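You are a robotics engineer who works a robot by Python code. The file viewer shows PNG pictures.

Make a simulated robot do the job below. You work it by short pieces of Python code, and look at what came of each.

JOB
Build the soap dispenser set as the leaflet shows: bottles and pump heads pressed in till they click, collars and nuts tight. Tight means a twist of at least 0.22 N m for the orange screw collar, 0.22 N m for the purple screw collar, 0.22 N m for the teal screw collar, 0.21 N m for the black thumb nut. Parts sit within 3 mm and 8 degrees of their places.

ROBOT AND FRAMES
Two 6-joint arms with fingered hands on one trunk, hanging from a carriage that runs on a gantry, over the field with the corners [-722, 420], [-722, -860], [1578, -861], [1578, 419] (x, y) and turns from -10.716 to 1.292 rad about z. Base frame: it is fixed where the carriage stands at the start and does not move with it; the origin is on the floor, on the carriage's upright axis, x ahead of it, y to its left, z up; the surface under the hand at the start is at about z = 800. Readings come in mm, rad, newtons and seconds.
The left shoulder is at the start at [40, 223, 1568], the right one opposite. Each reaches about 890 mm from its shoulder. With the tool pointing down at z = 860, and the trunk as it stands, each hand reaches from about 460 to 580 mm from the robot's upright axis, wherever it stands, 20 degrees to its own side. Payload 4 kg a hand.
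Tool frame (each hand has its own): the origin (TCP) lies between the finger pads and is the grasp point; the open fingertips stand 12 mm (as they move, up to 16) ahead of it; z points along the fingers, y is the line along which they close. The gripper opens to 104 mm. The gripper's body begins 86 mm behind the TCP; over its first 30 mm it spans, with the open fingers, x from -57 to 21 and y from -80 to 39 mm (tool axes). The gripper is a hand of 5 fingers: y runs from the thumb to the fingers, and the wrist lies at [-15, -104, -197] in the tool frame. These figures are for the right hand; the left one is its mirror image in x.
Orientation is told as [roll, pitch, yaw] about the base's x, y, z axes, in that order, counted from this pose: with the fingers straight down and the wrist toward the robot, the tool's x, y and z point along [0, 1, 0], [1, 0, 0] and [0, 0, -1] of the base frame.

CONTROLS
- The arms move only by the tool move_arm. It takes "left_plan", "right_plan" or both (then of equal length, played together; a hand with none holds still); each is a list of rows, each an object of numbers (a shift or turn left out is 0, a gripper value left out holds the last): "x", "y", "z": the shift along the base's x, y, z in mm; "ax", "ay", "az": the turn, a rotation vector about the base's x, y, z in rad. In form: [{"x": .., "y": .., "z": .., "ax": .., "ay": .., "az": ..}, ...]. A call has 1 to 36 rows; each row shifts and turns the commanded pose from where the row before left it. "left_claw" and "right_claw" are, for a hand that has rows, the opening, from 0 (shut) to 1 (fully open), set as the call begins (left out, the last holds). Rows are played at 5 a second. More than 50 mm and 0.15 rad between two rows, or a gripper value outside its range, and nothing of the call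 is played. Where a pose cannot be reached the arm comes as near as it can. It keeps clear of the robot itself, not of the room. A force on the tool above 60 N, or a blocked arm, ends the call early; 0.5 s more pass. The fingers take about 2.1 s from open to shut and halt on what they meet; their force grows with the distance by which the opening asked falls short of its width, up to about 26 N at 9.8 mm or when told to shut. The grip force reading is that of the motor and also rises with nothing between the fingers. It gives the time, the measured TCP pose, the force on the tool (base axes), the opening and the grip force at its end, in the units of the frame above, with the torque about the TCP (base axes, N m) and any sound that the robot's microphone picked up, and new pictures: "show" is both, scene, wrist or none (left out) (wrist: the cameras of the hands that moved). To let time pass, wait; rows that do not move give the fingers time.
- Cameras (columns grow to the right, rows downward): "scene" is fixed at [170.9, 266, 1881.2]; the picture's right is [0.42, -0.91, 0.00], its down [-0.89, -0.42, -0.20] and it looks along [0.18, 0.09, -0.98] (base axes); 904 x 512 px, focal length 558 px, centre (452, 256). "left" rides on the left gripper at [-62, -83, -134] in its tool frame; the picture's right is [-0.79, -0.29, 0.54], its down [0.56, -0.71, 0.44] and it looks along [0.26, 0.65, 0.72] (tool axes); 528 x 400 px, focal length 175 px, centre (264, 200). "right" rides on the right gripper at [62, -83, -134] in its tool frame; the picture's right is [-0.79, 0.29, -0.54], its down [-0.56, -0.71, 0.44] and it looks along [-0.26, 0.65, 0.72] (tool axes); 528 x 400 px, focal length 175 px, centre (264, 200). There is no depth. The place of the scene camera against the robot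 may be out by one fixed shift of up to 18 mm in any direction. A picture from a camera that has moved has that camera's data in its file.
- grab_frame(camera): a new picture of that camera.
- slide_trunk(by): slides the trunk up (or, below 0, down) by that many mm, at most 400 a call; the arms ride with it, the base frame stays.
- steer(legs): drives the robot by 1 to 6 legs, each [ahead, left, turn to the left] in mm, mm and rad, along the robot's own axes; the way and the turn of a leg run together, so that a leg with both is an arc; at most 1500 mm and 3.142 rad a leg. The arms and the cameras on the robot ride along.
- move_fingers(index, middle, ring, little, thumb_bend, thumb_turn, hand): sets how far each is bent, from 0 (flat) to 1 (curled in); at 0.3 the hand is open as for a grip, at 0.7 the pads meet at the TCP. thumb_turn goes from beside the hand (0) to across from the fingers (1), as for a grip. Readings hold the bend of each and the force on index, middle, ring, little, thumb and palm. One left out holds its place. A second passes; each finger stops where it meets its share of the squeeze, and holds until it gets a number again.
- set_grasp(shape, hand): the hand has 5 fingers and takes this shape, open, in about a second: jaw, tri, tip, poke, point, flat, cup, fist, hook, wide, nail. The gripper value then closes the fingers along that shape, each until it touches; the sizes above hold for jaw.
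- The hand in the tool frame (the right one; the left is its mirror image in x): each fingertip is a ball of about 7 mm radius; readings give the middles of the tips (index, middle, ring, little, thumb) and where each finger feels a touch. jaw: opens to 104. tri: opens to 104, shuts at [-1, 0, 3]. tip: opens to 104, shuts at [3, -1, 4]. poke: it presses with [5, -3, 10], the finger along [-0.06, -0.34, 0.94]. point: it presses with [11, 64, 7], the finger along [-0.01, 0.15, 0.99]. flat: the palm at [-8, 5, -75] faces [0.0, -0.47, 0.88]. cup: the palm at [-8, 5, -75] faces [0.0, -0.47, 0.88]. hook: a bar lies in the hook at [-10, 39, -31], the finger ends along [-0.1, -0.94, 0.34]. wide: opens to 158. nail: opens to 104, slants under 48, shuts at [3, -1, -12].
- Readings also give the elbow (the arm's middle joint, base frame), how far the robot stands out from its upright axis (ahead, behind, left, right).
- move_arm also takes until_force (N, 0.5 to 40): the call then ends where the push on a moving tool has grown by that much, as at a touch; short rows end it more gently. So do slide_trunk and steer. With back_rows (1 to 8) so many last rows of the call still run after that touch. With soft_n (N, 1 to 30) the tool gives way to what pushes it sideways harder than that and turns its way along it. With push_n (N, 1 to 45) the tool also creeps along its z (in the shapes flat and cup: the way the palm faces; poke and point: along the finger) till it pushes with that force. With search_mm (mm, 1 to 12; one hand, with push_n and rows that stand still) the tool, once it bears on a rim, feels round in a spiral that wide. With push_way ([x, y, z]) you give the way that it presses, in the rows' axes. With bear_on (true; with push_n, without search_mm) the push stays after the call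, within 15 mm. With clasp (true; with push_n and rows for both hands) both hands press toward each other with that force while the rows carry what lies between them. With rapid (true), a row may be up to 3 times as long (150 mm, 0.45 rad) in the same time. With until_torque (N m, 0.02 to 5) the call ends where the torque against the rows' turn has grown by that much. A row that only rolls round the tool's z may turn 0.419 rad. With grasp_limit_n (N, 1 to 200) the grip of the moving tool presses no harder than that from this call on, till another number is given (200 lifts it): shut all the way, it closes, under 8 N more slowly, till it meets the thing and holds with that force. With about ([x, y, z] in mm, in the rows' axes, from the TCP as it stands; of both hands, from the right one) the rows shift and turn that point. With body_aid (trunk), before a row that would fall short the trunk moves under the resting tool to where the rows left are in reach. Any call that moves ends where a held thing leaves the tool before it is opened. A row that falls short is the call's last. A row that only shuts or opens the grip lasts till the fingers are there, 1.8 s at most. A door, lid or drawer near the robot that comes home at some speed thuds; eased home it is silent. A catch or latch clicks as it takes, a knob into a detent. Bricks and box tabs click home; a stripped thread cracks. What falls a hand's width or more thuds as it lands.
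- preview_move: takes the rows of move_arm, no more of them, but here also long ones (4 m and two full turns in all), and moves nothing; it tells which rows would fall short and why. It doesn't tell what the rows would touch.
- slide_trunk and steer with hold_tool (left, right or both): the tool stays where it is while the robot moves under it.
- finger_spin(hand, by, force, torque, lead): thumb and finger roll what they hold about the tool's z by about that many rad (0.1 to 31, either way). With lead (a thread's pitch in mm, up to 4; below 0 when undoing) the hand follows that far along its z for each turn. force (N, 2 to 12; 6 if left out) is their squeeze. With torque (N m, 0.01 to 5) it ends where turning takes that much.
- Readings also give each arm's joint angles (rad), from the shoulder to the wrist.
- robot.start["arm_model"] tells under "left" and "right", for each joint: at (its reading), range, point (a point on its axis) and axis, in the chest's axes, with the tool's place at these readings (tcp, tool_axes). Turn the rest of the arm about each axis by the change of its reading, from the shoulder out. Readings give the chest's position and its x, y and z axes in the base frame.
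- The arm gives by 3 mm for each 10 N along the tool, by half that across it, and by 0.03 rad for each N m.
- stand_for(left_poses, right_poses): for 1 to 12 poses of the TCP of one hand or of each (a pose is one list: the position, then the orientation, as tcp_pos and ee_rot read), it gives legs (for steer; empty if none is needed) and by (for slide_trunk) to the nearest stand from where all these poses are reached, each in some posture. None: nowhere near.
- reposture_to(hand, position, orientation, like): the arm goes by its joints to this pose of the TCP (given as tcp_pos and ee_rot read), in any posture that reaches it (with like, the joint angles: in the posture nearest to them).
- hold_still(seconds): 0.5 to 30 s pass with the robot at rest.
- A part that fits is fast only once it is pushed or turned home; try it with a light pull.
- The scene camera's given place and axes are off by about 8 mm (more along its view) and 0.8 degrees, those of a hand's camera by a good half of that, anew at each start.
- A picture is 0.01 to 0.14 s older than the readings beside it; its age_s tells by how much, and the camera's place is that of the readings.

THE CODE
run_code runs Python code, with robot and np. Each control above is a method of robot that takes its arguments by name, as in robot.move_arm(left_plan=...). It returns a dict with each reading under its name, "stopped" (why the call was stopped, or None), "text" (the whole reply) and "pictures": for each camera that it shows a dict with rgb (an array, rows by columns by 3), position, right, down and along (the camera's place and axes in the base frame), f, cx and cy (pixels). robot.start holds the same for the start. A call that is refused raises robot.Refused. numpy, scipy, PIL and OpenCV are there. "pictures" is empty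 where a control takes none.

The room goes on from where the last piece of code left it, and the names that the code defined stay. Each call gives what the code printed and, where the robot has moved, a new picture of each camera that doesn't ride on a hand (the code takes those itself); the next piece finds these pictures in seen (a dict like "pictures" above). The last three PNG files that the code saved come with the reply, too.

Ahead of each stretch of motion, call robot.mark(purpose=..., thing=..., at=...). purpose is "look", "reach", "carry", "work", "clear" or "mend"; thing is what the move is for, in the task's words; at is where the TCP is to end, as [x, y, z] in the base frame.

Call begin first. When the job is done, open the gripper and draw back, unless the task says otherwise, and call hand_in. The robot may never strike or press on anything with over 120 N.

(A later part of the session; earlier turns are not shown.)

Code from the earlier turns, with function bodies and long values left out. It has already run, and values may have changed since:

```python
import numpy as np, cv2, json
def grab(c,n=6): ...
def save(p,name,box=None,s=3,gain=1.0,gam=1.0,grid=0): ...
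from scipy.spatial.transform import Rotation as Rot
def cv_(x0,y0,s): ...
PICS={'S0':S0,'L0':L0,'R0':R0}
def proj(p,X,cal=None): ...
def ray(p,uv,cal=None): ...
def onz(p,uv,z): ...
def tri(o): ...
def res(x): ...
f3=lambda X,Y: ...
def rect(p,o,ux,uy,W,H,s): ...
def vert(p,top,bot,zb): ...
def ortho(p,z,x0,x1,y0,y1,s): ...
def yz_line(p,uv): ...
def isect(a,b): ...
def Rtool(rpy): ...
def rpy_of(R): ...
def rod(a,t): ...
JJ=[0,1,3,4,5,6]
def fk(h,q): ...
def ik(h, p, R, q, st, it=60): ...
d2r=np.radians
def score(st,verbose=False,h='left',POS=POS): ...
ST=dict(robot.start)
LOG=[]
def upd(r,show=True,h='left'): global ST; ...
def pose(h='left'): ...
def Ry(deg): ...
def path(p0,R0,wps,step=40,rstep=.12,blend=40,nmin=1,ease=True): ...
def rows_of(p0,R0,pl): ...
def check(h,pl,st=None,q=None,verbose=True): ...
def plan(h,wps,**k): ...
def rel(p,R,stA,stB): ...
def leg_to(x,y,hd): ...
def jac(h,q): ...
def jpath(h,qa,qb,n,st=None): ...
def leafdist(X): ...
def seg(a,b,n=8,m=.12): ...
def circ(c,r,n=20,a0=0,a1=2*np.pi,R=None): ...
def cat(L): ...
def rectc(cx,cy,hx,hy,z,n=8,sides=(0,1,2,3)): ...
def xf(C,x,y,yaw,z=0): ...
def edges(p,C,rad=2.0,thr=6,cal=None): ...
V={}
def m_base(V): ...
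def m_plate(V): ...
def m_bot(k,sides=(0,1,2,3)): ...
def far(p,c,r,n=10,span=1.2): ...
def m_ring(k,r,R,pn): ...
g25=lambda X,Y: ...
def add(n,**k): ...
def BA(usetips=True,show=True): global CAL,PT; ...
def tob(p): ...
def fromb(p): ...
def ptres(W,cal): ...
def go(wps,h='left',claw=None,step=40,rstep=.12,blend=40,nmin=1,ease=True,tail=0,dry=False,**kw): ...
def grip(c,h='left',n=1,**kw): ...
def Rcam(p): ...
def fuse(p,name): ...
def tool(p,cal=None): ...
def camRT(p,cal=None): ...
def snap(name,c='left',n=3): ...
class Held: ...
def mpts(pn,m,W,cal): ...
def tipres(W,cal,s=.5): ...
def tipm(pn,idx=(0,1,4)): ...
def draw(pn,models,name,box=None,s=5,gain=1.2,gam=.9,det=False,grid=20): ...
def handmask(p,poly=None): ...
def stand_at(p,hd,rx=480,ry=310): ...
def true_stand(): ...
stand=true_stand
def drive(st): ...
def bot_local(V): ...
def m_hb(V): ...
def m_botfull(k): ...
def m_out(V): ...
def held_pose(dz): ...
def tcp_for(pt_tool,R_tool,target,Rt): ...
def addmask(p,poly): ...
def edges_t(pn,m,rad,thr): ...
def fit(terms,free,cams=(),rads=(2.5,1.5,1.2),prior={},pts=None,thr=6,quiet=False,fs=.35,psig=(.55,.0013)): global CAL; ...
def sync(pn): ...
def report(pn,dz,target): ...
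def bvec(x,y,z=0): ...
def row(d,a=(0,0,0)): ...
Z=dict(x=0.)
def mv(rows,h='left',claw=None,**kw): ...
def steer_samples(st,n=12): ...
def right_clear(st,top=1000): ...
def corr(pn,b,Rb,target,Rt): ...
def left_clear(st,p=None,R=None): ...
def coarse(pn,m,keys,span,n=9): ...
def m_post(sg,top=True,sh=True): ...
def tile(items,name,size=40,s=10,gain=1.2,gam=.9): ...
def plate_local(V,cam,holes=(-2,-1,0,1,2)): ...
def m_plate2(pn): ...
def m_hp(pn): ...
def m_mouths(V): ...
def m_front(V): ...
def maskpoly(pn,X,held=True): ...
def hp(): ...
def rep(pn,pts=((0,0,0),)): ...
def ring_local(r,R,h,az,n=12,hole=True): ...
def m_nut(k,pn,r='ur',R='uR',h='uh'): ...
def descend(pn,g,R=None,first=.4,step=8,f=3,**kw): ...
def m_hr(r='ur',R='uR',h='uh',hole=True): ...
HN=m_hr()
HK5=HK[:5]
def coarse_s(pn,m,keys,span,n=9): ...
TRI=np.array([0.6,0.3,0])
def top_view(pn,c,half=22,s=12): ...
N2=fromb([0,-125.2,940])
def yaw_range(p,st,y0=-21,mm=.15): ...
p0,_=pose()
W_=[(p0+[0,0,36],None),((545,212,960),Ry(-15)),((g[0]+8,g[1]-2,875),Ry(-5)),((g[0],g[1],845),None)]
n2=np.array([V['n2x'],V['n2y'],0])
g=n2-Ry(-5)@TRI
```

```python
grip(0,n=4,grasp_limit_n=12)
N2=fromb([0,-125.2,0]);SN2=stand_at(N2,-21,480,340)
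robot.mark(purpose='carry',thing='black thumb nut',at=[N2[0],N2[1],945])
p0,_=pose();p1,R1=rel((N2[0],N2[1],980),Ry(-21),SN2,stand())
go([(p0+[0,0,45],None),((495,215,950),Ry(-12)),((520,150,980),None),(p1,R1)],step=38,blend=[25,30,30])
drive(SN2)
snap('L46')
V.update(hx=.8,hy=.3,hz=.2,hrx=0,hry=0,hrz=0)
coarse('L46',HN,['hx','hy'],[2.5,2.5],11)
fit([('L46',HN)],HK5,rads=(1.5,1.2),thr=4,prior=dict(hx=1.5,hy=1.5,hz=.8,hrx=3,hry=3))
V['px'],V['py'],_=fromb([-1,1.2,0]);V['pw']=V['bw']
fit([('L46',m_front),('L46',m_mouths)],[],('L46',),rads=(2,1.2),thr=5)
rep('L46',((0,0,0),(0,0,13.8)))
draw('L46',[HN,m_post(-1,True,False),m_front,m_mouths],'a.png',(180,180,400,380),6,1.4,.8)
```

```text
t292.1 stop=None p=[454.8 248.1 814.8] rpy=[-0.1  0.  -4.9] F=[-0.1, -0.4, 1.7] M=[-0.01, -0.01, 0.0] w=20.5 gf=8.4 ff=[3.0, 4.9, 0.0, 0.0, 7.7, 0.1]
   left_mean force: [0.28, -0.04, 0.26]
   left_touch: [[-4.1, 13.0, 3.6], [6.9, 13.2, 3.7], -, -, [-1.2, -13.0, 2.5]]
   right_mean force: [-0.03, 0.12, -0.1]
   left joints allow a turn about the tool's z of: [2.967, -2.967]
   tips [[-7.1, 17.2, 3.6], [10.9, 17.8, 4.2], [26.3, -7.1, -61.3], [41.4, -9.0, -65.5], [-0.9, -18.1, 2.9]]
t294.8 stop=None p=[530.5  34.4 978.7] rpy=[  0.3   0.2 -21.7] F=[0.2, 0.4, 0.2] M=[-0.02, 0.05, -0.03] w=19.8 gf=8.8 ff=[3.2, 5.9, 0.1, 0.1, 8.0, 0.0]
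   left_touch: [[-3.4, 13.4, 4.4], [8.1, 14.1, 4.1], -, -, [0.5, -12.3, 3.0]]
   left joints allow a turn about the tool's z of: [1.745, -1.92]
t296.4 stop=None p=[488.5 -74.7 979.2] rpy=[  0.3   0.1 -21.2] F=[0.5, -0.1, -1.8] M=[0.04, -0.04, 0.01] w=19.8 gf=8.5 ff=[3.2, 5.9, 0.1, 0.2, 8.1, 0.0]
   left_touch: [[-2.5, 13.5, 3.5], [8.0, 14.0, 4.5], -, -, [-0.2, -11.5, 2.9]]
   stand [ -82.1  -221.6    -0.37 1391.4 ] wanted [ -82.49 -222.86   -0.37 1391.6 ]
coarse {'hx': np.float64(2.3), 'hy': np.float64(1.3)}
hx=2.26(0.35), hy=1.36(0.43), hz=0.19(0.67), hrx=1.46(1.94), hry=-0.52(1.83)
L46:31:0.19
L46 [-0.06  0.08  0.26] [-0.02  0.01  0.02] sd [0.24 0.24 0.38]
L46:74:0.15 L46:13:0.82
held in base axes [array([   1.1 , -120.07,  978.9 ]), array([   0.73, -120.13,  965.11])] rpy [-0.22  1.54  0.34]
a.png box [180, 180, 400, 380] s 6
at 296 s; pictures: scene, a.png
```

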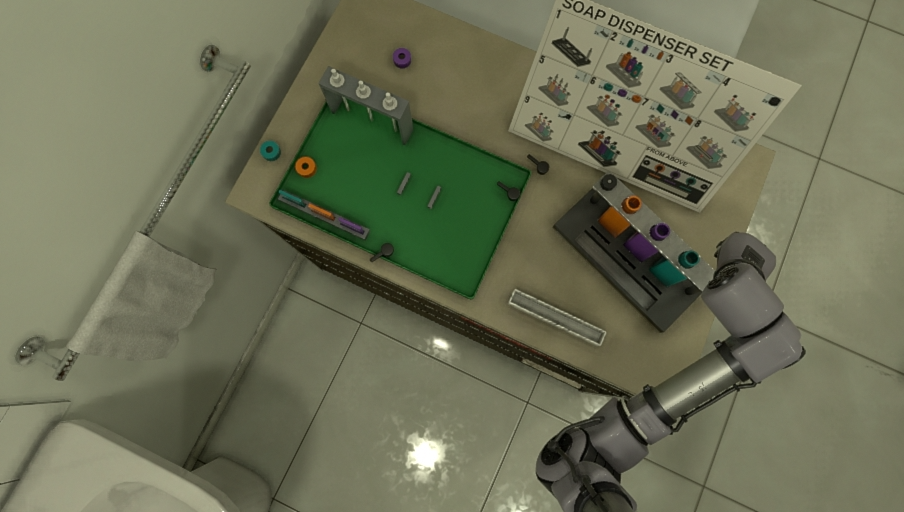

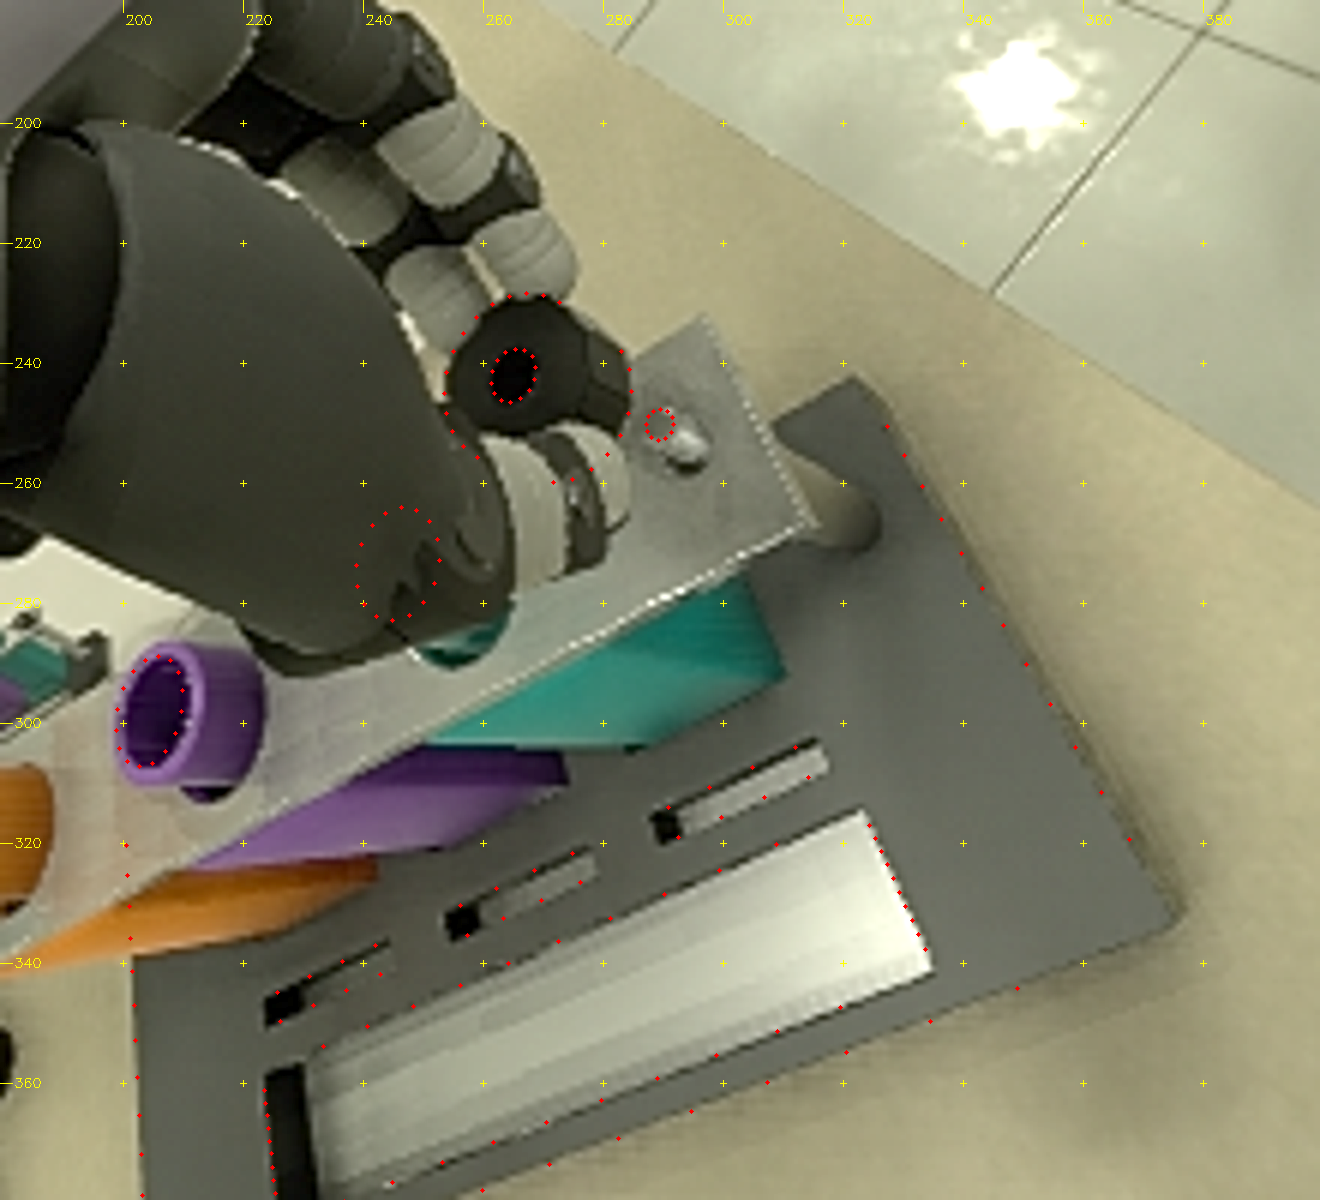

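```python
sync('L46');b,Rb=hp();bb=b+[0,0,13.8]
tg,Rg=tcp_for(bb,np.eye(3),fromb([0,-125.2,946]),Ry(-21))
go([(tg+[0,0,6],Rg),(tg,None)],step=8,blend=4,tail=1)
snap('L47')
fit([('L47',HN)],HK5,rads=(1.5,1.2),thr=4,prior=dict(hx=1.5,hy=1.5,hz=.5,hrx=3,hry=3))
fit([('L47',m_front),('L47',m_plate2('L47'))],[],('L47',),rads=(2,1.2),thr=5)
rep('L47',((0,0,0),(0,0,13.8)))
b,Rb=hp();bb=b+[0,0,13.8]
d,a=corr('L47',bb,np.eye(3),fromb([0,-125.2,0]),Ry(-21));print(d,np.degrees(a))
assert np.linalg.norm(d)<3
robot.mark(purpose='work',thing='black thumb nut',at=[N2[0],N2[1],939])
mv([row(d,a),row((0,0,-3))]+[Z]*7,push_n=4)
print('nut bottom z',pose()[0][2]-bb[2])
```

```text
t297.8 stop=None p=[487.2 -78.6 959.8] rpy=[  0.3   0.2 -21.2] F=[-0.3, 0.2, -1.0] M=[0.01, -0.03, -0.01] w=19.8 gf=8.7 ff=[3.2, 5.9, 0.1, 0.0, 8.0, 0.0]
   left_touch: [[-2.9, 13.0, 4.1], [8.3, 13.7, 3.9], -, -, [-0.3, -12.4, 3.3]]
   left joints allow a turn about the tool's z of: [1.745, -1.92]
hx=2.33(0.28), hy=1.29(0.32), hz=0.20(0.46), hrx=2.58(1.79), hry=-0.33(1.80)
L47:33:0.27
L47 [-0.81 -0.46 -0.2 ] [-0.04  0.06  0.05] sd [0.2  0.19 0.28]
L47:74:0.19 L47:45:0.14
held in base axes [array([  -0.23, -125.34,  959.63]), array([  -0.89, -125.34,  945.84])] rpy [0.02 2.75 0.35]
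[0.26 0.04 0.01] [-0.38 -0.04  0.12]
t300.1 stop=None p=[486.4 -80.8 943.5] rpy=[  0.1  -0.3 -21.3] F=[-1.1, -0.2, 4.3] M=[0.03, 0.01, 0.01] w=20.9 gf=11.9 ff=[4.1, 6.6, 0.0, 0.0, 10.0, 0.0]
   left_mean force: [0.0, -0.19, 0.68]
   left_touch: [[-2.7, 13.2, 2.6], [7.8, 12.5, 3.0], -, -, [0.5, -12.3, 2.9]]
   right_mean force: [-0.13, 0.13, -0.14]
   left joints allow a turn about the tool's z of: [1.745, -2.094]
nut bottom z 929.4970314055095
at 300 s; pictures: scene
```

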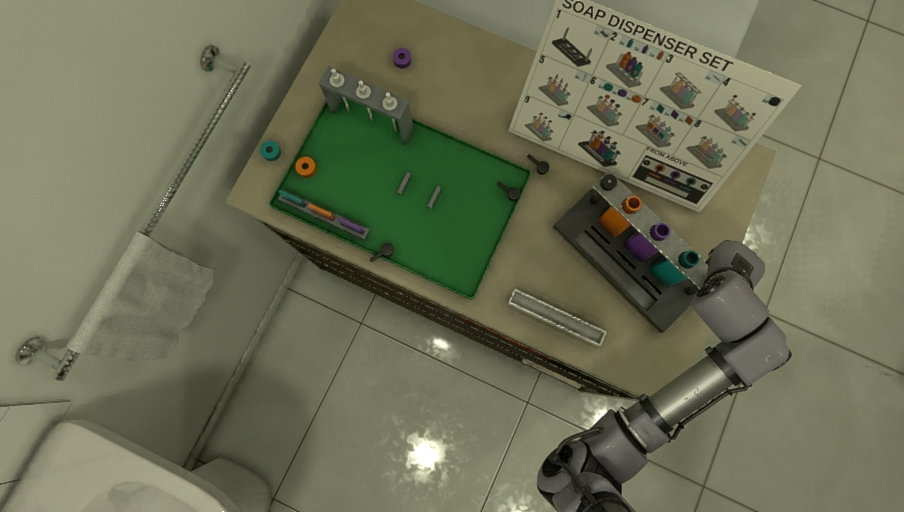

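```python
def yaw_now(): return np.degrees(ST['left_ee_rot'][2])
def turn(to,axis_t,dz=0.,rstep=.25,shift=(0,0,0),claw=None,**kw):
    tot=d2r(to-yaw_now());n=int(np.ceil(abs(tot)/rstep+.9));w=np.ones(n)
    if n>=3: w[0]=.55;w[-1]=.55
    w/=w.sum();R=pose()[1];zax=R[:,2]*-1
    rows=[row(np.array([0,0,dz])*u+np.array(shift)*u,zax*tot*u) for u in w]
    return mv(rows,claw=claw,about=(R@np.array(axis_t,float)).tolist(),**kw)
AX=np.array([V['hx'],V['hy'],0])
turn(-108,AX,dz=0.,rstep=.2,until_torque=.2)
snap('L48')
fit([('L48',m_front),('L48',m_mouths)],['bx','by','bw'],('L48',),rads=(2.5,1.5,1.2),thr=5,prior=dict(bx=1.,by=1.,bw=.5))
V['n2x'],V['n2y'],V['n2z']=fromb([0,-125.2,944])
fit([('L48',m_nut('n2','L48'))],['n2x','n2y','n2z'],rads=(2,1.2),thr=4,prior=dict(n2x=.3,n2y=.3))
tp,tR=tool(PICS['L48']);print('nut in tool',tR.T@(np.array([V['n2x'],V['n2y'],V['n2z']])-tp),tp)
draw('L48',[m_nut('n2','L48'),m_front,m_mouths],'a.png',(150,150,450,400),4,1.4,.8)
```

```text
t302.3 stop=None p=[485.9 -76.8 942.9] rpy=[  -0.1   -0.1 -107.6] F=[-4.6, 0.7, 4.8] M=[0.0, 0.05, 0.02] w=20.1 gf=11.6 ff=[5.7, 8.4, 0.0, 0.1, 11.6, 0.1]
   left_touch: [[-4.1, 13.2, 3.9], [8.1, 12.8, 3.8], -, -, [-1.4, -13.0, 3.4]]
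   left joints allow a turn about the tool's z of: [0.349, -3.491]
bx=532.10(0.51), by=38.77(0.53), bw=-21.47(0.17)
L48 [0.36 0.09 0.13] [ 0.03 -0.01 -0.01] sd [0.49 0.49 0.4 ]
L48:45:0.08 L48:6:0.70
n2x=486.52(0.19), n2y=-77.69(0.28), n2z=944.48(0.47)
L48:25:0.30
nut in tool [ 1.3   1.37 -0.8 ] [485.69 -76.   943.69]
a.png box [150, 150, 450, 400] s 4
at 302 s; pictures: scene, a.png
```

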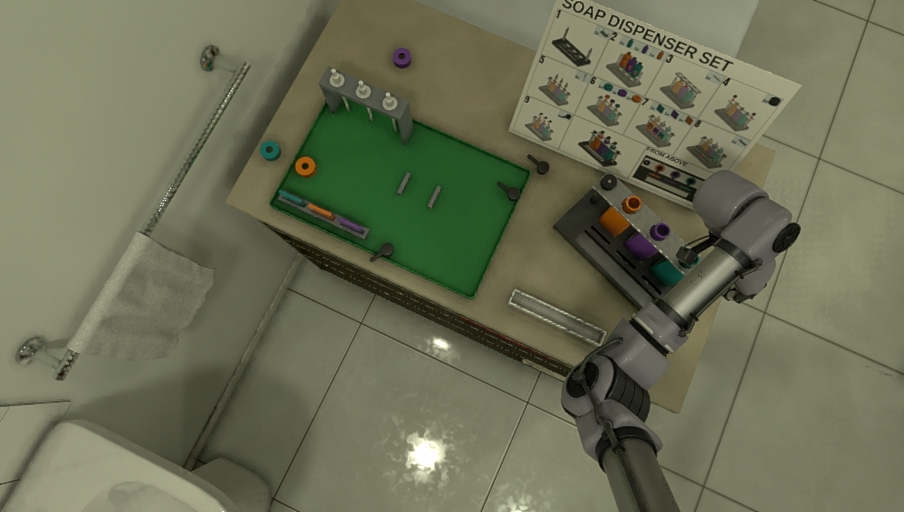

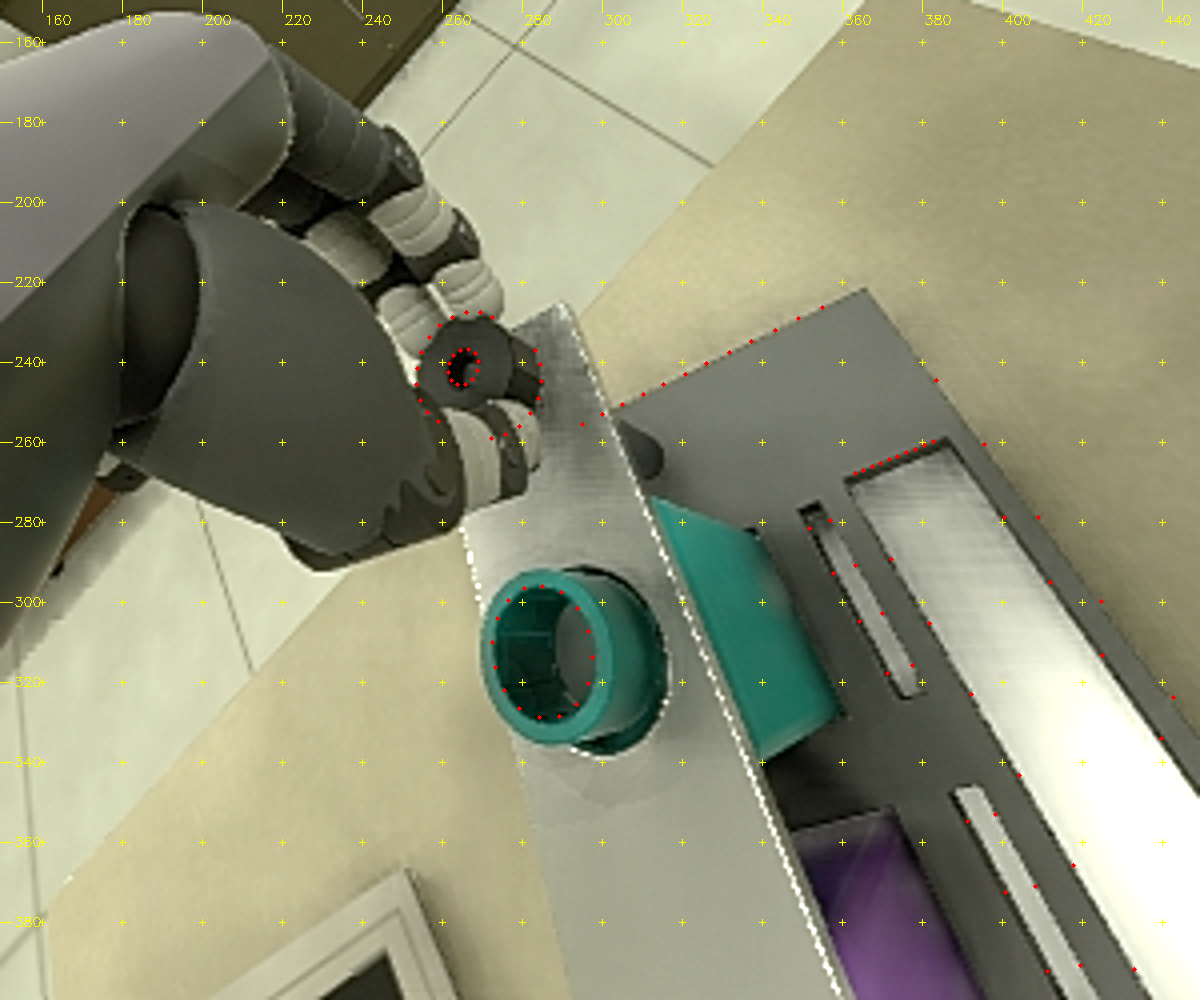

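```python
NP=[48]
def nsnap(n=2):
    NP[0]+=1;k='L%d'%NP[0];snap(k,n=n);return k
def find_ring(key,mk,by,zguess,quiet=True,span=None):
    k=nsnap()
    fit([(k,m_front),(k,m_mouths)],['bx','by','bw'],(k,),rads=(2.5,1.5,1.2),thr=5,prior=dict(bx=.7,by=.7,bw=.3),quiet=True)
    V[key+'x'],V[key+'y'],V[key+'z']=fromb([0,by,zguess])
    fit([(k,mk(key,k))],[key+'x',key+'y',key+'z'],rads=(2,1.2),thr=4,prior={key+'x':.4,key+'y':.4,key+'z':1.5},quiet=quiet)
    tp,tR=tool(PICS[k]);c=np.array([V[key+'x'],V[key+'y'],V[key+'z']]);h=tR.T@(c-tp)
    print(f"   {k} ring top z={c[2]:.1f} in tool {h} base {V['bx']:.1f} {V['by']:.1f} {V['bw']:.2f}")
    return k,c,h
def swing(to,axis_t,pre=1,dz=0.,shift=(0,0,0),rstep=.36,claw=None,lvl=False,**kw):
    tot=d2r(to-yaw_now());n=int(np.ceil(abs(tot)/rstep+.9));w=np.ones(n)
    if n>=3: w[0]=.55;w[-1]=.55
    w/=w.sum();R=pose()[1];zax=-R[:,2]
    rows=[Z]*pre+[row(np.array([0,0,dz])*u,zax*tot*u) for u in w]
    if np.any(shift): rows=[row(shift)]+rows
    a={'left_plan':rows}
    if claw is not None: a['left_claw']=claw
    r=upd(robot.move_arm(**a,about=(R@np.array(axis_t,float)).tolist(),**kw),show=False)
    print(f"t{ST['time_s']} yaw={yaw_now():.0f} rp={np.degrees(ST['left_ee_rot'][:2]).round(1)} p={ST['left_tcp_pos']} F={ST['left_force']} M={ST['left_moment']} w={ST['left_gripper_width']} ff={ST['left_finger forces']} stop={r['stopped']}",[l for l in r['text'].split('\n') if l.startswith('heard')])
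    return r
swing(75,[1.3,1.4,0],dz=1.5,claw=.38)
k,c,h=find_ring('n2',m_nut,-125.2,944)
draw(k,[m_nut('n2',k),m_front,m_mouths],'a.png',(150,150,450,400),4,1.4,.8)
```

```text
t306.8 yaw=75 rp=[0.  0.2] p=[487.7, -77.6, 944.1] F=[1.0, 0.1, 1.1] M=[-0.02, 0.03, -0.01] w=37.5 ff=[0.0, 0.1, 0.1, 0.1, 0.0, 0.1] stop=None []
   L49 ring top z=946.3 in tool [ 0.42  0.77 -1.83] base 532.2 38.8 -21.36
a.png box [150, 150, 450, 400] s 4
at 307 s; pictures: scene, a.png
```

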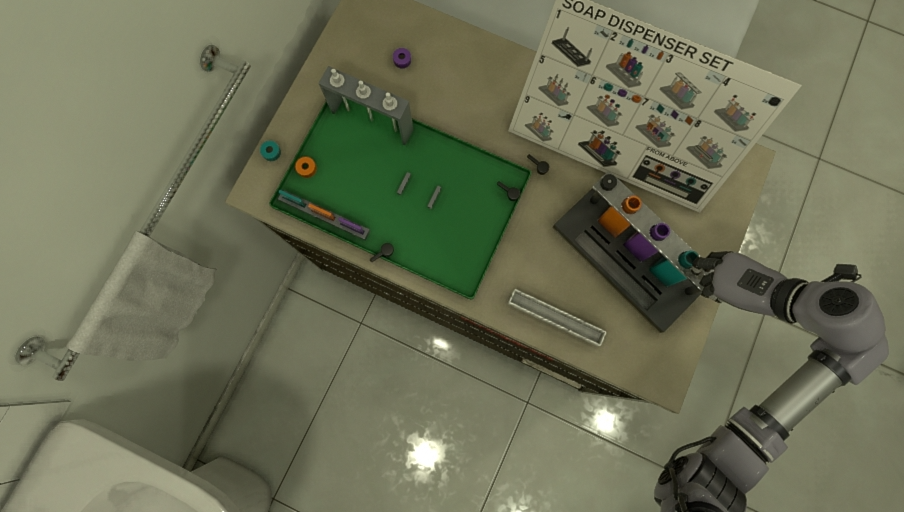

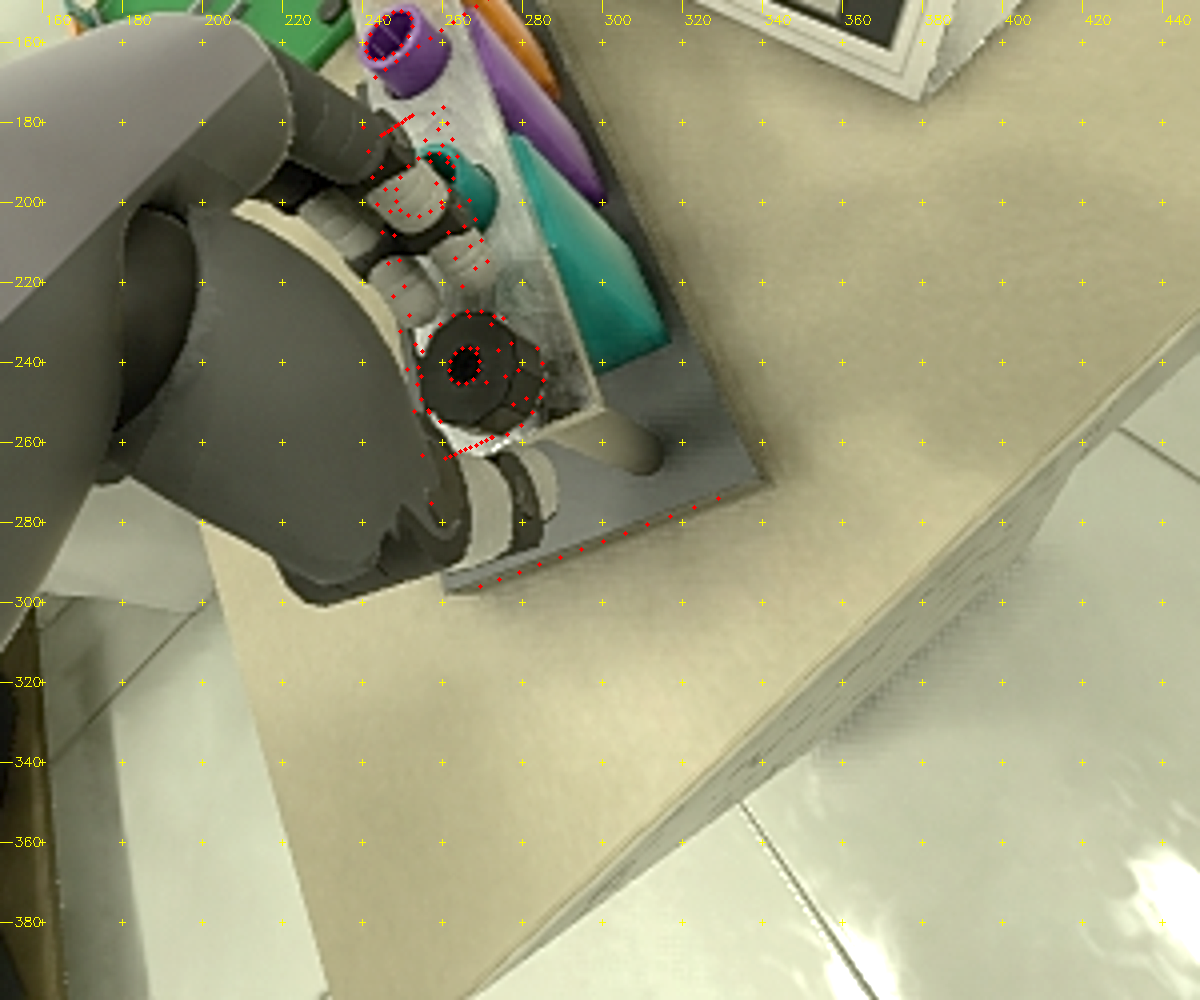

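```python
AXN=[1.2,1.0,0];zt=944.3
for i in range(4):
    r=swing(-108,AXN,pre=1,dz=-.75,rstep=.27,claw=0,until_torque=.15)
    zt-=.75
    k,c,h=find_ring('n2',m_nut,-125.2,zt)
    if r['stopped']: break
    sh=pose()[1]@np.array([h[0]-AXN[0],h[1]-AXN[1],0])
    r=swing(75,AXN,claw=.37)
    if r['stopped']: break
draw(k,[m_nut('n2',k),m_front,m_mouths],'a.png',(200,190,400,350),5,1.4,.8)
```

```text
t310.9 yaw=-108 rp=[ 0.2 -0.3] p=[486.1, -78.4, 943.6] F=[0.0, -1.5, 0.5] M=[-0.03, -0.01, 0.01] w=18.2 ff=[7.0, 7.1, 0.0, 0.0, 11.4, 0.1] stop=None []
   L50 ring top z=943.9 in tool [ 1.42  0.84 -0.46] base 532.0 38.4 -21.23
t314.5 yaw=75 rp=[-0.5  0.7] p=[487.5, -78.1, 944.2] F=[-1.1, -0.2, 0.6] M=[0.0, -0.01, -0.02] w=38.9 ff=[0.1, 0.0, 0.1, 0.0, 0.1, 0.0] stop=None ['heard: pop']
t318.4 yaw=-109 rp=[ 0.7 -0.9] p=[485.7, -76.2, 941.6] F=[0.5, -1.1, 2.9] M=[-0.01, -0.02, -0.01] w=21.1 ff=[3.6, 8.1, 0.0, 0.0, 9.8, 0.0] stop=None []
   L51 ring top z=943.2 in tool [ 1.06  1.54 -0.54] base 532.2 38.5 -21.33
t322.2 yaw=75 rp=[-0.6  0.7] p=[488.5, -78.2, 941.3] F=[-0.4, 0.5, 0.6] M=[-0.05, 0.03, -0.01] w=38.5 ff=[0.1, 0.1, 0.0, 0.0, 0.0, 0.0] stop=None ['heard: snap']
t326.2 yaw=-108 rp=[ 0.7 -0.3] p=[485.5, -77.4, 941.4] F=[-1.7, -0.6, 3.5] M=[-0.04, 0.03, 0.01] w=17.7 ff=[7.0, 5.9, 0.0, 0.1, 11.7, 0.0] stop=None []
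   L52 ring top z=942.6 in tool [ 1.97  1.24 -1.17] base 532.4 38.4 -21.27
t330.7 yaw=75 rp=[-0.9  0.5] p=[488.3, -79.6, 940.5] F=[1.3, 0.2, -0.5] M=[0.03, -0.01, -0.01] w=38.6 ff=[0.0, 0.0, 0.1, 0.0, 0.1, 0.1] stop=None ['heard: pop']
t335.0 yaw=-108 rp=[ 1.4 -0.6] p=[486.2, -75.5, 939.6] F=[-2.4, 1.3, 1.4] M=[0.04, 0.02, -0.01] w=18.8 ff=[4.6, 6.4, 0.0, 0.0, 11.3, 0.1] stop=None []
   L53 ring top z=941.8 in tool [ 1.91  2.16 -1.79] base 532.5 38.3 -21.32
t339.1 yaw=75 rp=[-1.8  0.6] p=[487.6, -78.1, 938.8] F=[-0.1, -0.2, 0.3] M=[0.01, -0.01, 0.0] w=39.2 ff=[0.1, 0.0, 0.2, 0.1, 0.0, 0.0] stop=None ['heard: snap']
a.png box [200, 190, 400, 350] s 5
at 339 s; pictures: scene, a.png
```

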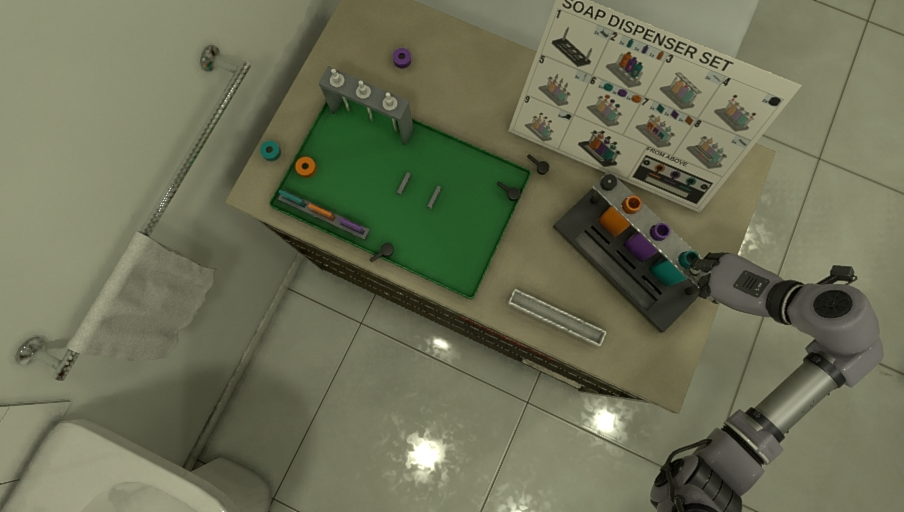

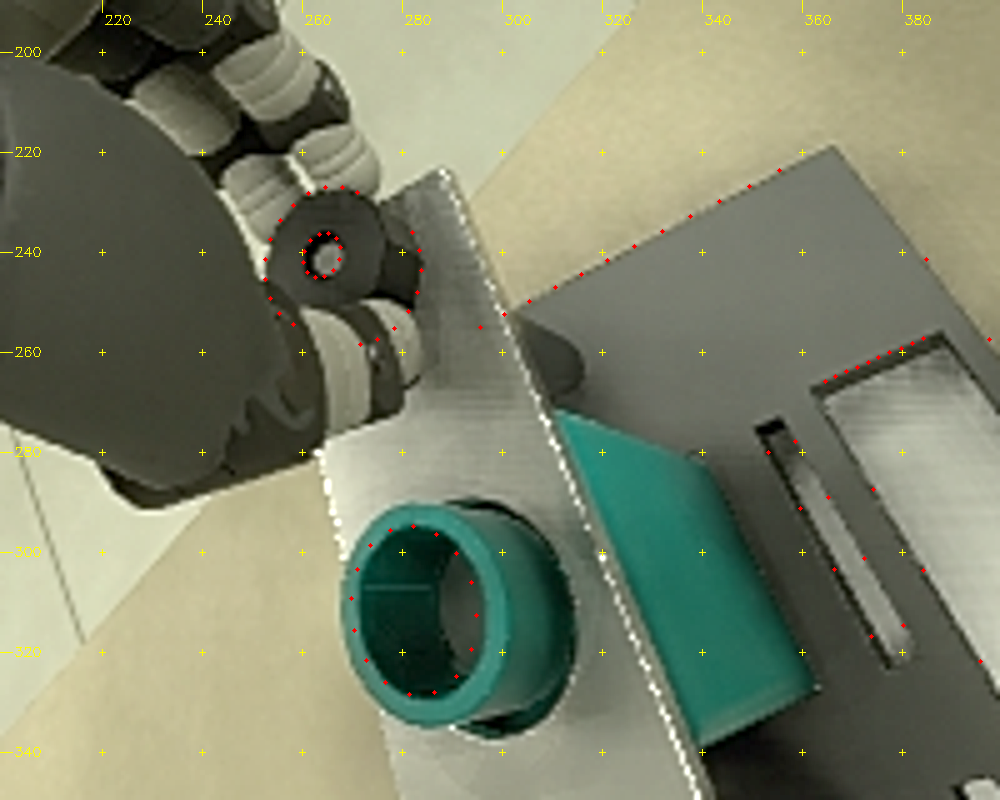

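```python
k=nsnap(4);snap('S14','scene',6)
V.update(mx=0.,my=0.,mzz=944.)
def m_one(by): return lambda V: xf(cat([circ((V['mx'],by+V['my'],V['mzz']),V['nr'],24)]),V['bx'],V['by'],V['bw'])
for kk in('L48','L50','L51','L52','L53'):
    keep=dict(V)
    fit([(kk,m_front)],['bx','by','bw'],(),rads=(1.5,1.2),thr=5,prior=dict(bx=.7,by=.7,bw=.3),quiet=True)
    V.update(mx=0.,my=0.,mzz=944.)
    PICS[kk]['mask']=None
    fit([(kk,m_one(-V['pitch']))],['mx','my','mzz'],rads=(2.5,1.5),thr=5,prior=dict(mzz=1.),quiet=True);print(kk,[round(V[q_],2) for q_ in('mx','my','mzz')])
    V.update(keep)
ims=[cv2.resize(PICS[kk]['rgb'][270:360,250:370],None,fx=4,fy=4,interpolation=cv2.INTER_CUBIC) for kk in('L48','L50','L51','L52','L53','L53')]
save(np.vstack([np.hstack(ims[:3]),np.hstack(ims[3:])]),'a.png',None,1,1.3)
save(PICS[k],'b.png',(200,130,350,300),7,1.4,.8)
save(PICS['S14'],'c.png',(660,230,780,330),10,1.3,.85)
print([l['text'].split('\n')[-1] for l in LOG[-9:]])
```

```text
L48 [np.float64(-0.8), np.float64(0.78), np.float64(945.55)]
L50 [np.float64(-0.93), np.float64(0.73), np.float64(945.6)]
L51 [np.float64(-1.01), np.float64(1.25), np.float64(945.67)]
L52 [np.float64(-0.97), np.float64(0.57), np.float64(945.62)]
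L53 [np.float64(-1.6), np.float64(0.84), np.float64(945.59)]
['chest axes: [[0.9324, -0.3614, -0.0001], [0.3614, 0.9324, -0.0001], [0.0001, 0.0, 1.0]]', 'chest axes: [[0.9324, -0.3614, 0.0], [0.3614, 0.9324, -0.0002], [0.0001, 0.0002, 1.0]]', 'heard: pop', 'chest axes: [[0.9324, -0.3614, 0.0002], [0.3614, 0.9324, 0.0], [-0.0002, 0.0001, 1.0]]', 'heard: snap', 'chest axes: [[0.9324, -0.3614, 0.0001], [0.3614, 0.9324, -0.0002], [0.0, 0.0002, 1.0]]', 'heard: pop', 'chest axes: [[0.9324, -0.3614, -0.0004], [0.3614, 0.9324, 0.0002], [0.0003, -0.0004, 1.0]]', 'heard: snap']
at 339 s; pictures: a.png, b.png, c.png
```

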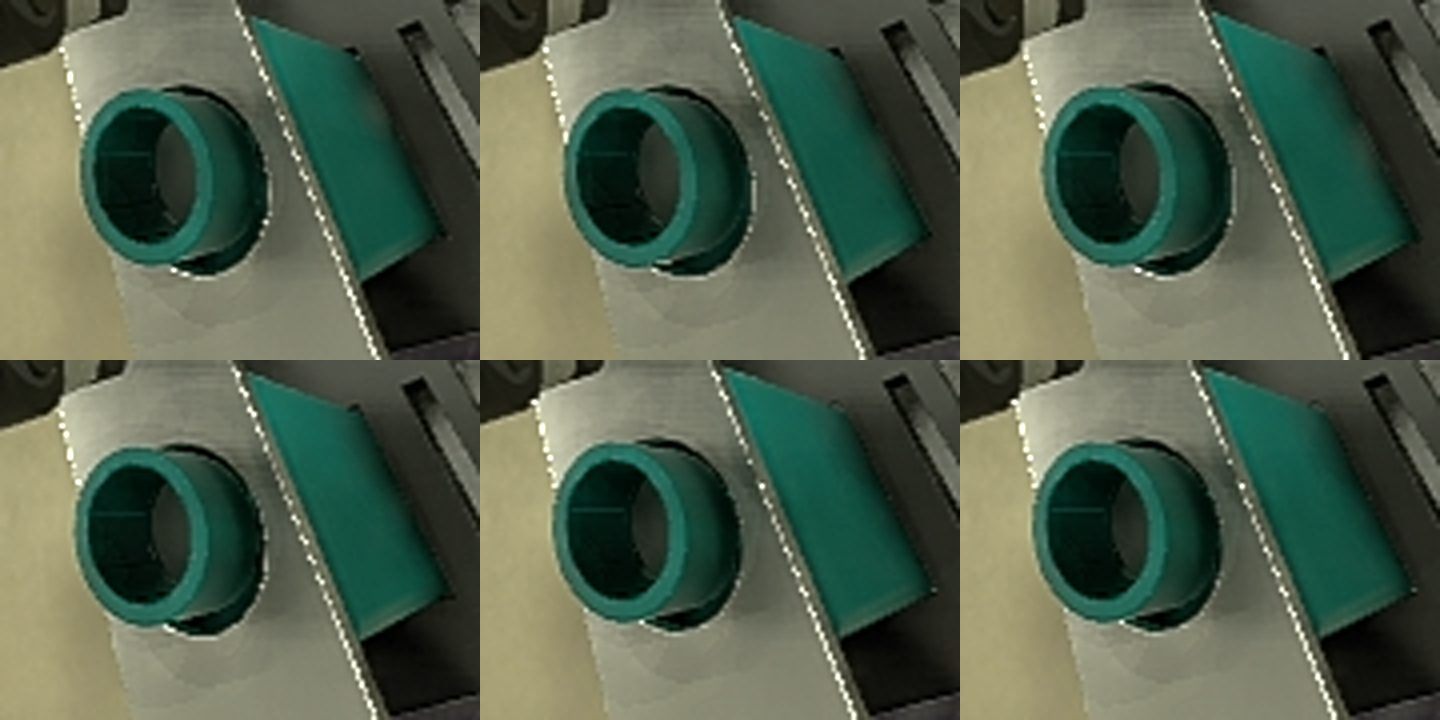

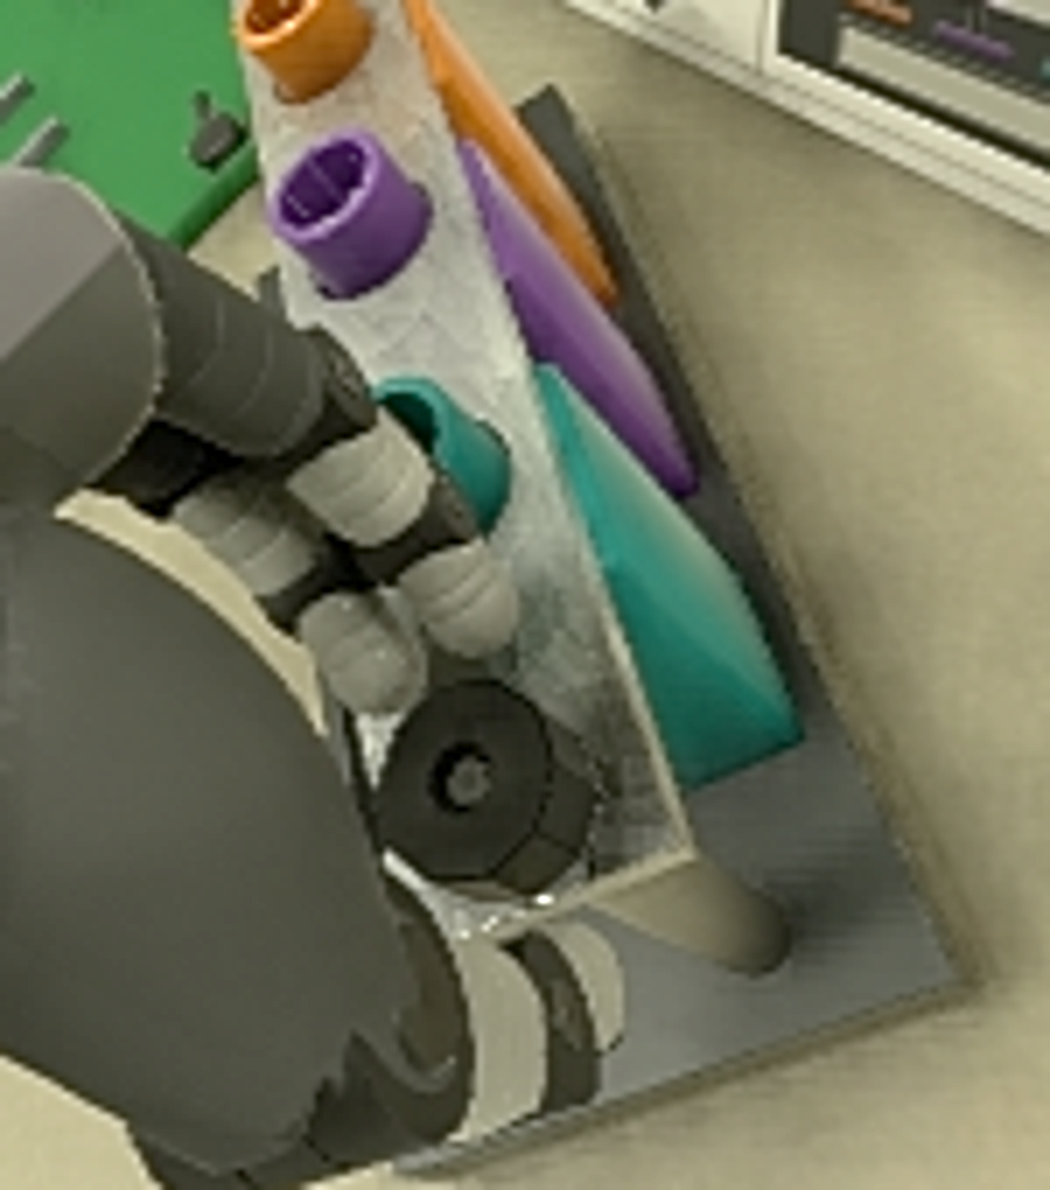

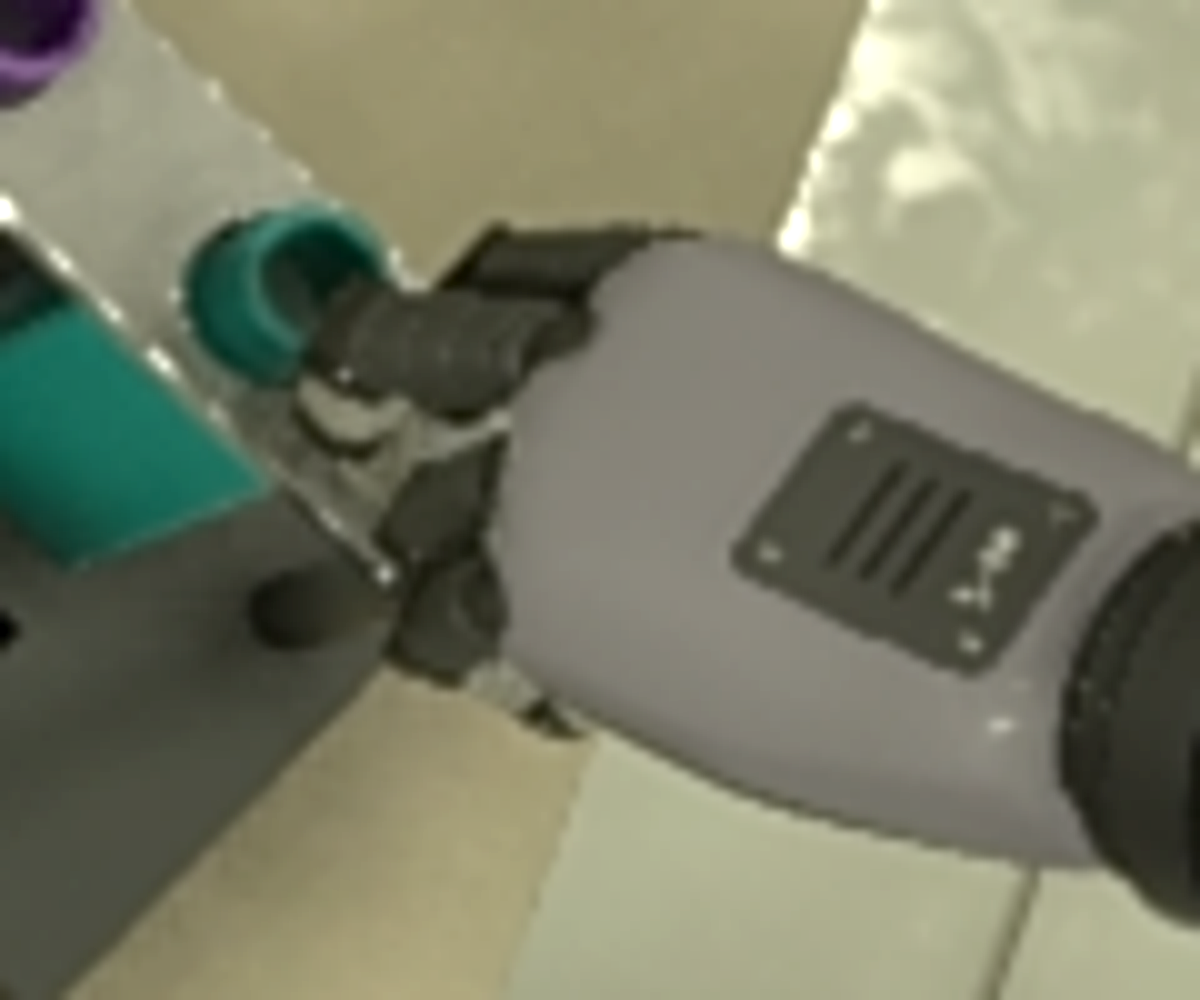

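```python
def level_row(shift=(0,0,0),axis_t=(0,0,0)):
    R=pose()[1];a=Rot.from_matrix(Ry(yaw_now())@R.T).as_rotvec();return row(shift,a)
def swing(to,axis_t,pre=1,dz=0.,shift=(0,0,0),rstep=.36,claw=None,lvl=False,first=False,**kw):
    tot=d2r(to-yaw_now());n=int(np.ceil(abs(tot)/rstep+.9));w=np.ones(n)
    if n>=3: w[0]=.55;w[-1]=.55
    w/=w.sum();R=pose()[1];zax=np.array([0,0,1.]) if lvl else -R[:,2]
    fix=[level_row(shift)] if lvl else ([row(shift)] if np.any(shift) else [])
    rows=(fix+[Z]*pre if first else [Z]*pre+fix)+[row(np.array([0,0,dz])*u,zax*tot*u) for u in w]
    a={'left_plan':rows}
    if claw is not None: a['left_claw']=claw
    r=upd(robot.move_arm(**a,about=(R@np.array(axis_t,float)).tolist(),**kw),show=False)
    print(f"t{ST['time_s']} yaw={yaw_now():.0f} rp={np.degrees(ST['left_ee_rot'][:2]).round(1)} p={ST['left_tcp_pos']} F={ST['left_force']} M={ST['left_moment']} w={ST['left_gripper_width']} ff={ST['left_finger forces']} stop={r['stopped']}",[l for l in r['text'].split('\n') if l.startswith('heard')])
    return r
V.update(mz=945.3)
mv([level_row((0,0,2.6)),Z])
zt=941.8
for i in range(2):
    r=swing(-78,AXN,pre=1,dz=-.55,rstep=.27,claw=0,until_torque=.15)
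    zt-=.6
    k,c,h=find_ring('n2',m_nut,-125.2,zt)
    if r['stopped'] or 'heard' in r['text']: break
    r=swing(75,AXN,claw=.35,lvl=True,rstep=.33)
    if r['stopped'] or 'heard' in r['text']: break
```

```text
t339.9 stop=None p=[488.  -80.  941.6] rpy=[ 0.1  0.1 75.4] F=[-0.6, 0.0, 0.3] M=[0.02, -0.01, 0.01] w=39.2 gf=0.1 ff=[0.0, 0.1, 0.0, 0.0, 0.1, 0.1]
   left joints allow a turn about the tool's z of: [3.491, -0.349]
t343.8 yaw=-78 rp=[0.3 0.1] p=[486.2, -77.4, 941.9] F=[2.7, -0.6, 2.2] M=[-0.03, -0.02, 0.03] w=20.7 ff=[2.3, 6.6, 0.1, 0.1, 7.2, 0.1] stop=None []
   L55 ring top z=941.3 in tool [1.56 0.9  0.24] base 533.1 38.6 -21.45
t347.7 yaw=75 rp=[-0.5 -0.1] p=[487.8, -77.3, 942.2] F=[-0.6, 0.5, 0.7] M=[-0.02, 0.02, -0.02] w=37.5 ff=[0.1, 0.0, 0.0, 0.1, 0.0, 0.0] stop=None ['heard: pop']
at 348 s; pictures: scene
```

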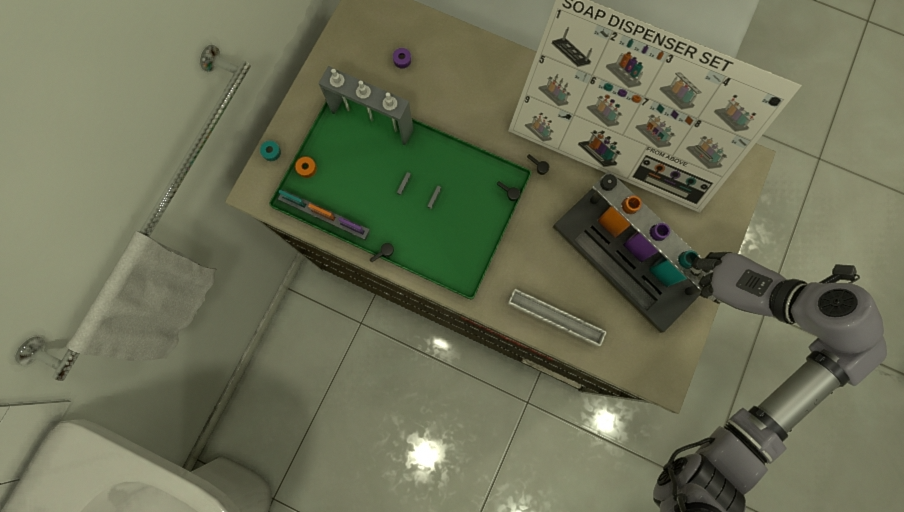

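```python
for i in range(3):
    r=swing(-98,AXN,pre=1,dz=-.5,rstep=.27,claw=0,until_torque=.15)
    zt-=.55
    k,c,h=find_ring('n2',m_nut,-125.2,zt)
    if r['stopped'] or 'heard' in r['text']: break
    r=swing(12,AXN,claw=.35,lvl=True,rstep=.3)
    if r['stopped'] or 'heard' in r['text']: break
```

```text
t351.5 yaw=-98 rp=[0.9 0.2] p=[486.0, -77.0, 941.6] F=[2.7, -1.4, -0.3] M=[-0.03, 0.02, 0.0] w=20.3 ff=[6.0, 7.1, 0.1, 0.0, 9.6, 0.1] stop=None []
   L56 ring top z=940.6 in tool [0.37 1.13 1.39] base 532.8 38.5 -21.40
t355.0 yaw=12 rp=[-0.5  0.1] p=[485.5, -79.6, 941.5] F=[0.0, -1.1, -0.7] M=[0.02, 0.02, -0.01] w=37.4 ff=[0.0, 0.0, 0.0, 0.0, 0.0, 0.0] stop=None []
t358.5 yaw=-98 rp=[ 0.5 -0.5] p=[484.8, -75.7, 941.2] F=[0.9, -0.1, 1.1] M=[0.0, 0.03, 0.03] w=20.3 ff=[4.1, 5.7, 0.1, 0.0, 8.8, 0.1] stop=None []
   L57 ring top z=940.7 in tool [1.49 2.4  1.18] base 532.4 38.4 -21.38
t361.9 yaw=12 rp=[-0.3 -0.1] p=[486.5, -78.1, 941.5] F=[-0.3, 0.4, -0.9] M=[-0.03, 0.0, 0.05] w=36.5 ff=[0.0, 0.0, 0.0, 0.0, 0.0, 0.0] stop=None []
t365.2 yaw=-98 rp=[ 0.5 -0.1] p=[486.8, -77.3, 941.7] F=[3.3, -0.1, -0.2] M=[0.0, -0.04, -0.02] w=19.2 ff=[5.6, 7.7, 0.0, 0.1, 11.4, 0.0] stop=None []
   L58 ring top z=940.0 in tool [0.7  1.34 1.16] base 532.8 38.2 -21.39
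t368.7 yaw=13 rp=[-0.5 -0.2] p=[485.6, -77.0, 939.5] F=[1.0, 0.8, 0.0] M=[0.04, 0.02, -0.01] w=36.4 ff=[0.0, 0.0, 0.0, 0.0, 0.0, 0.0] stop=None []
at 369 s; pictures: scene
```

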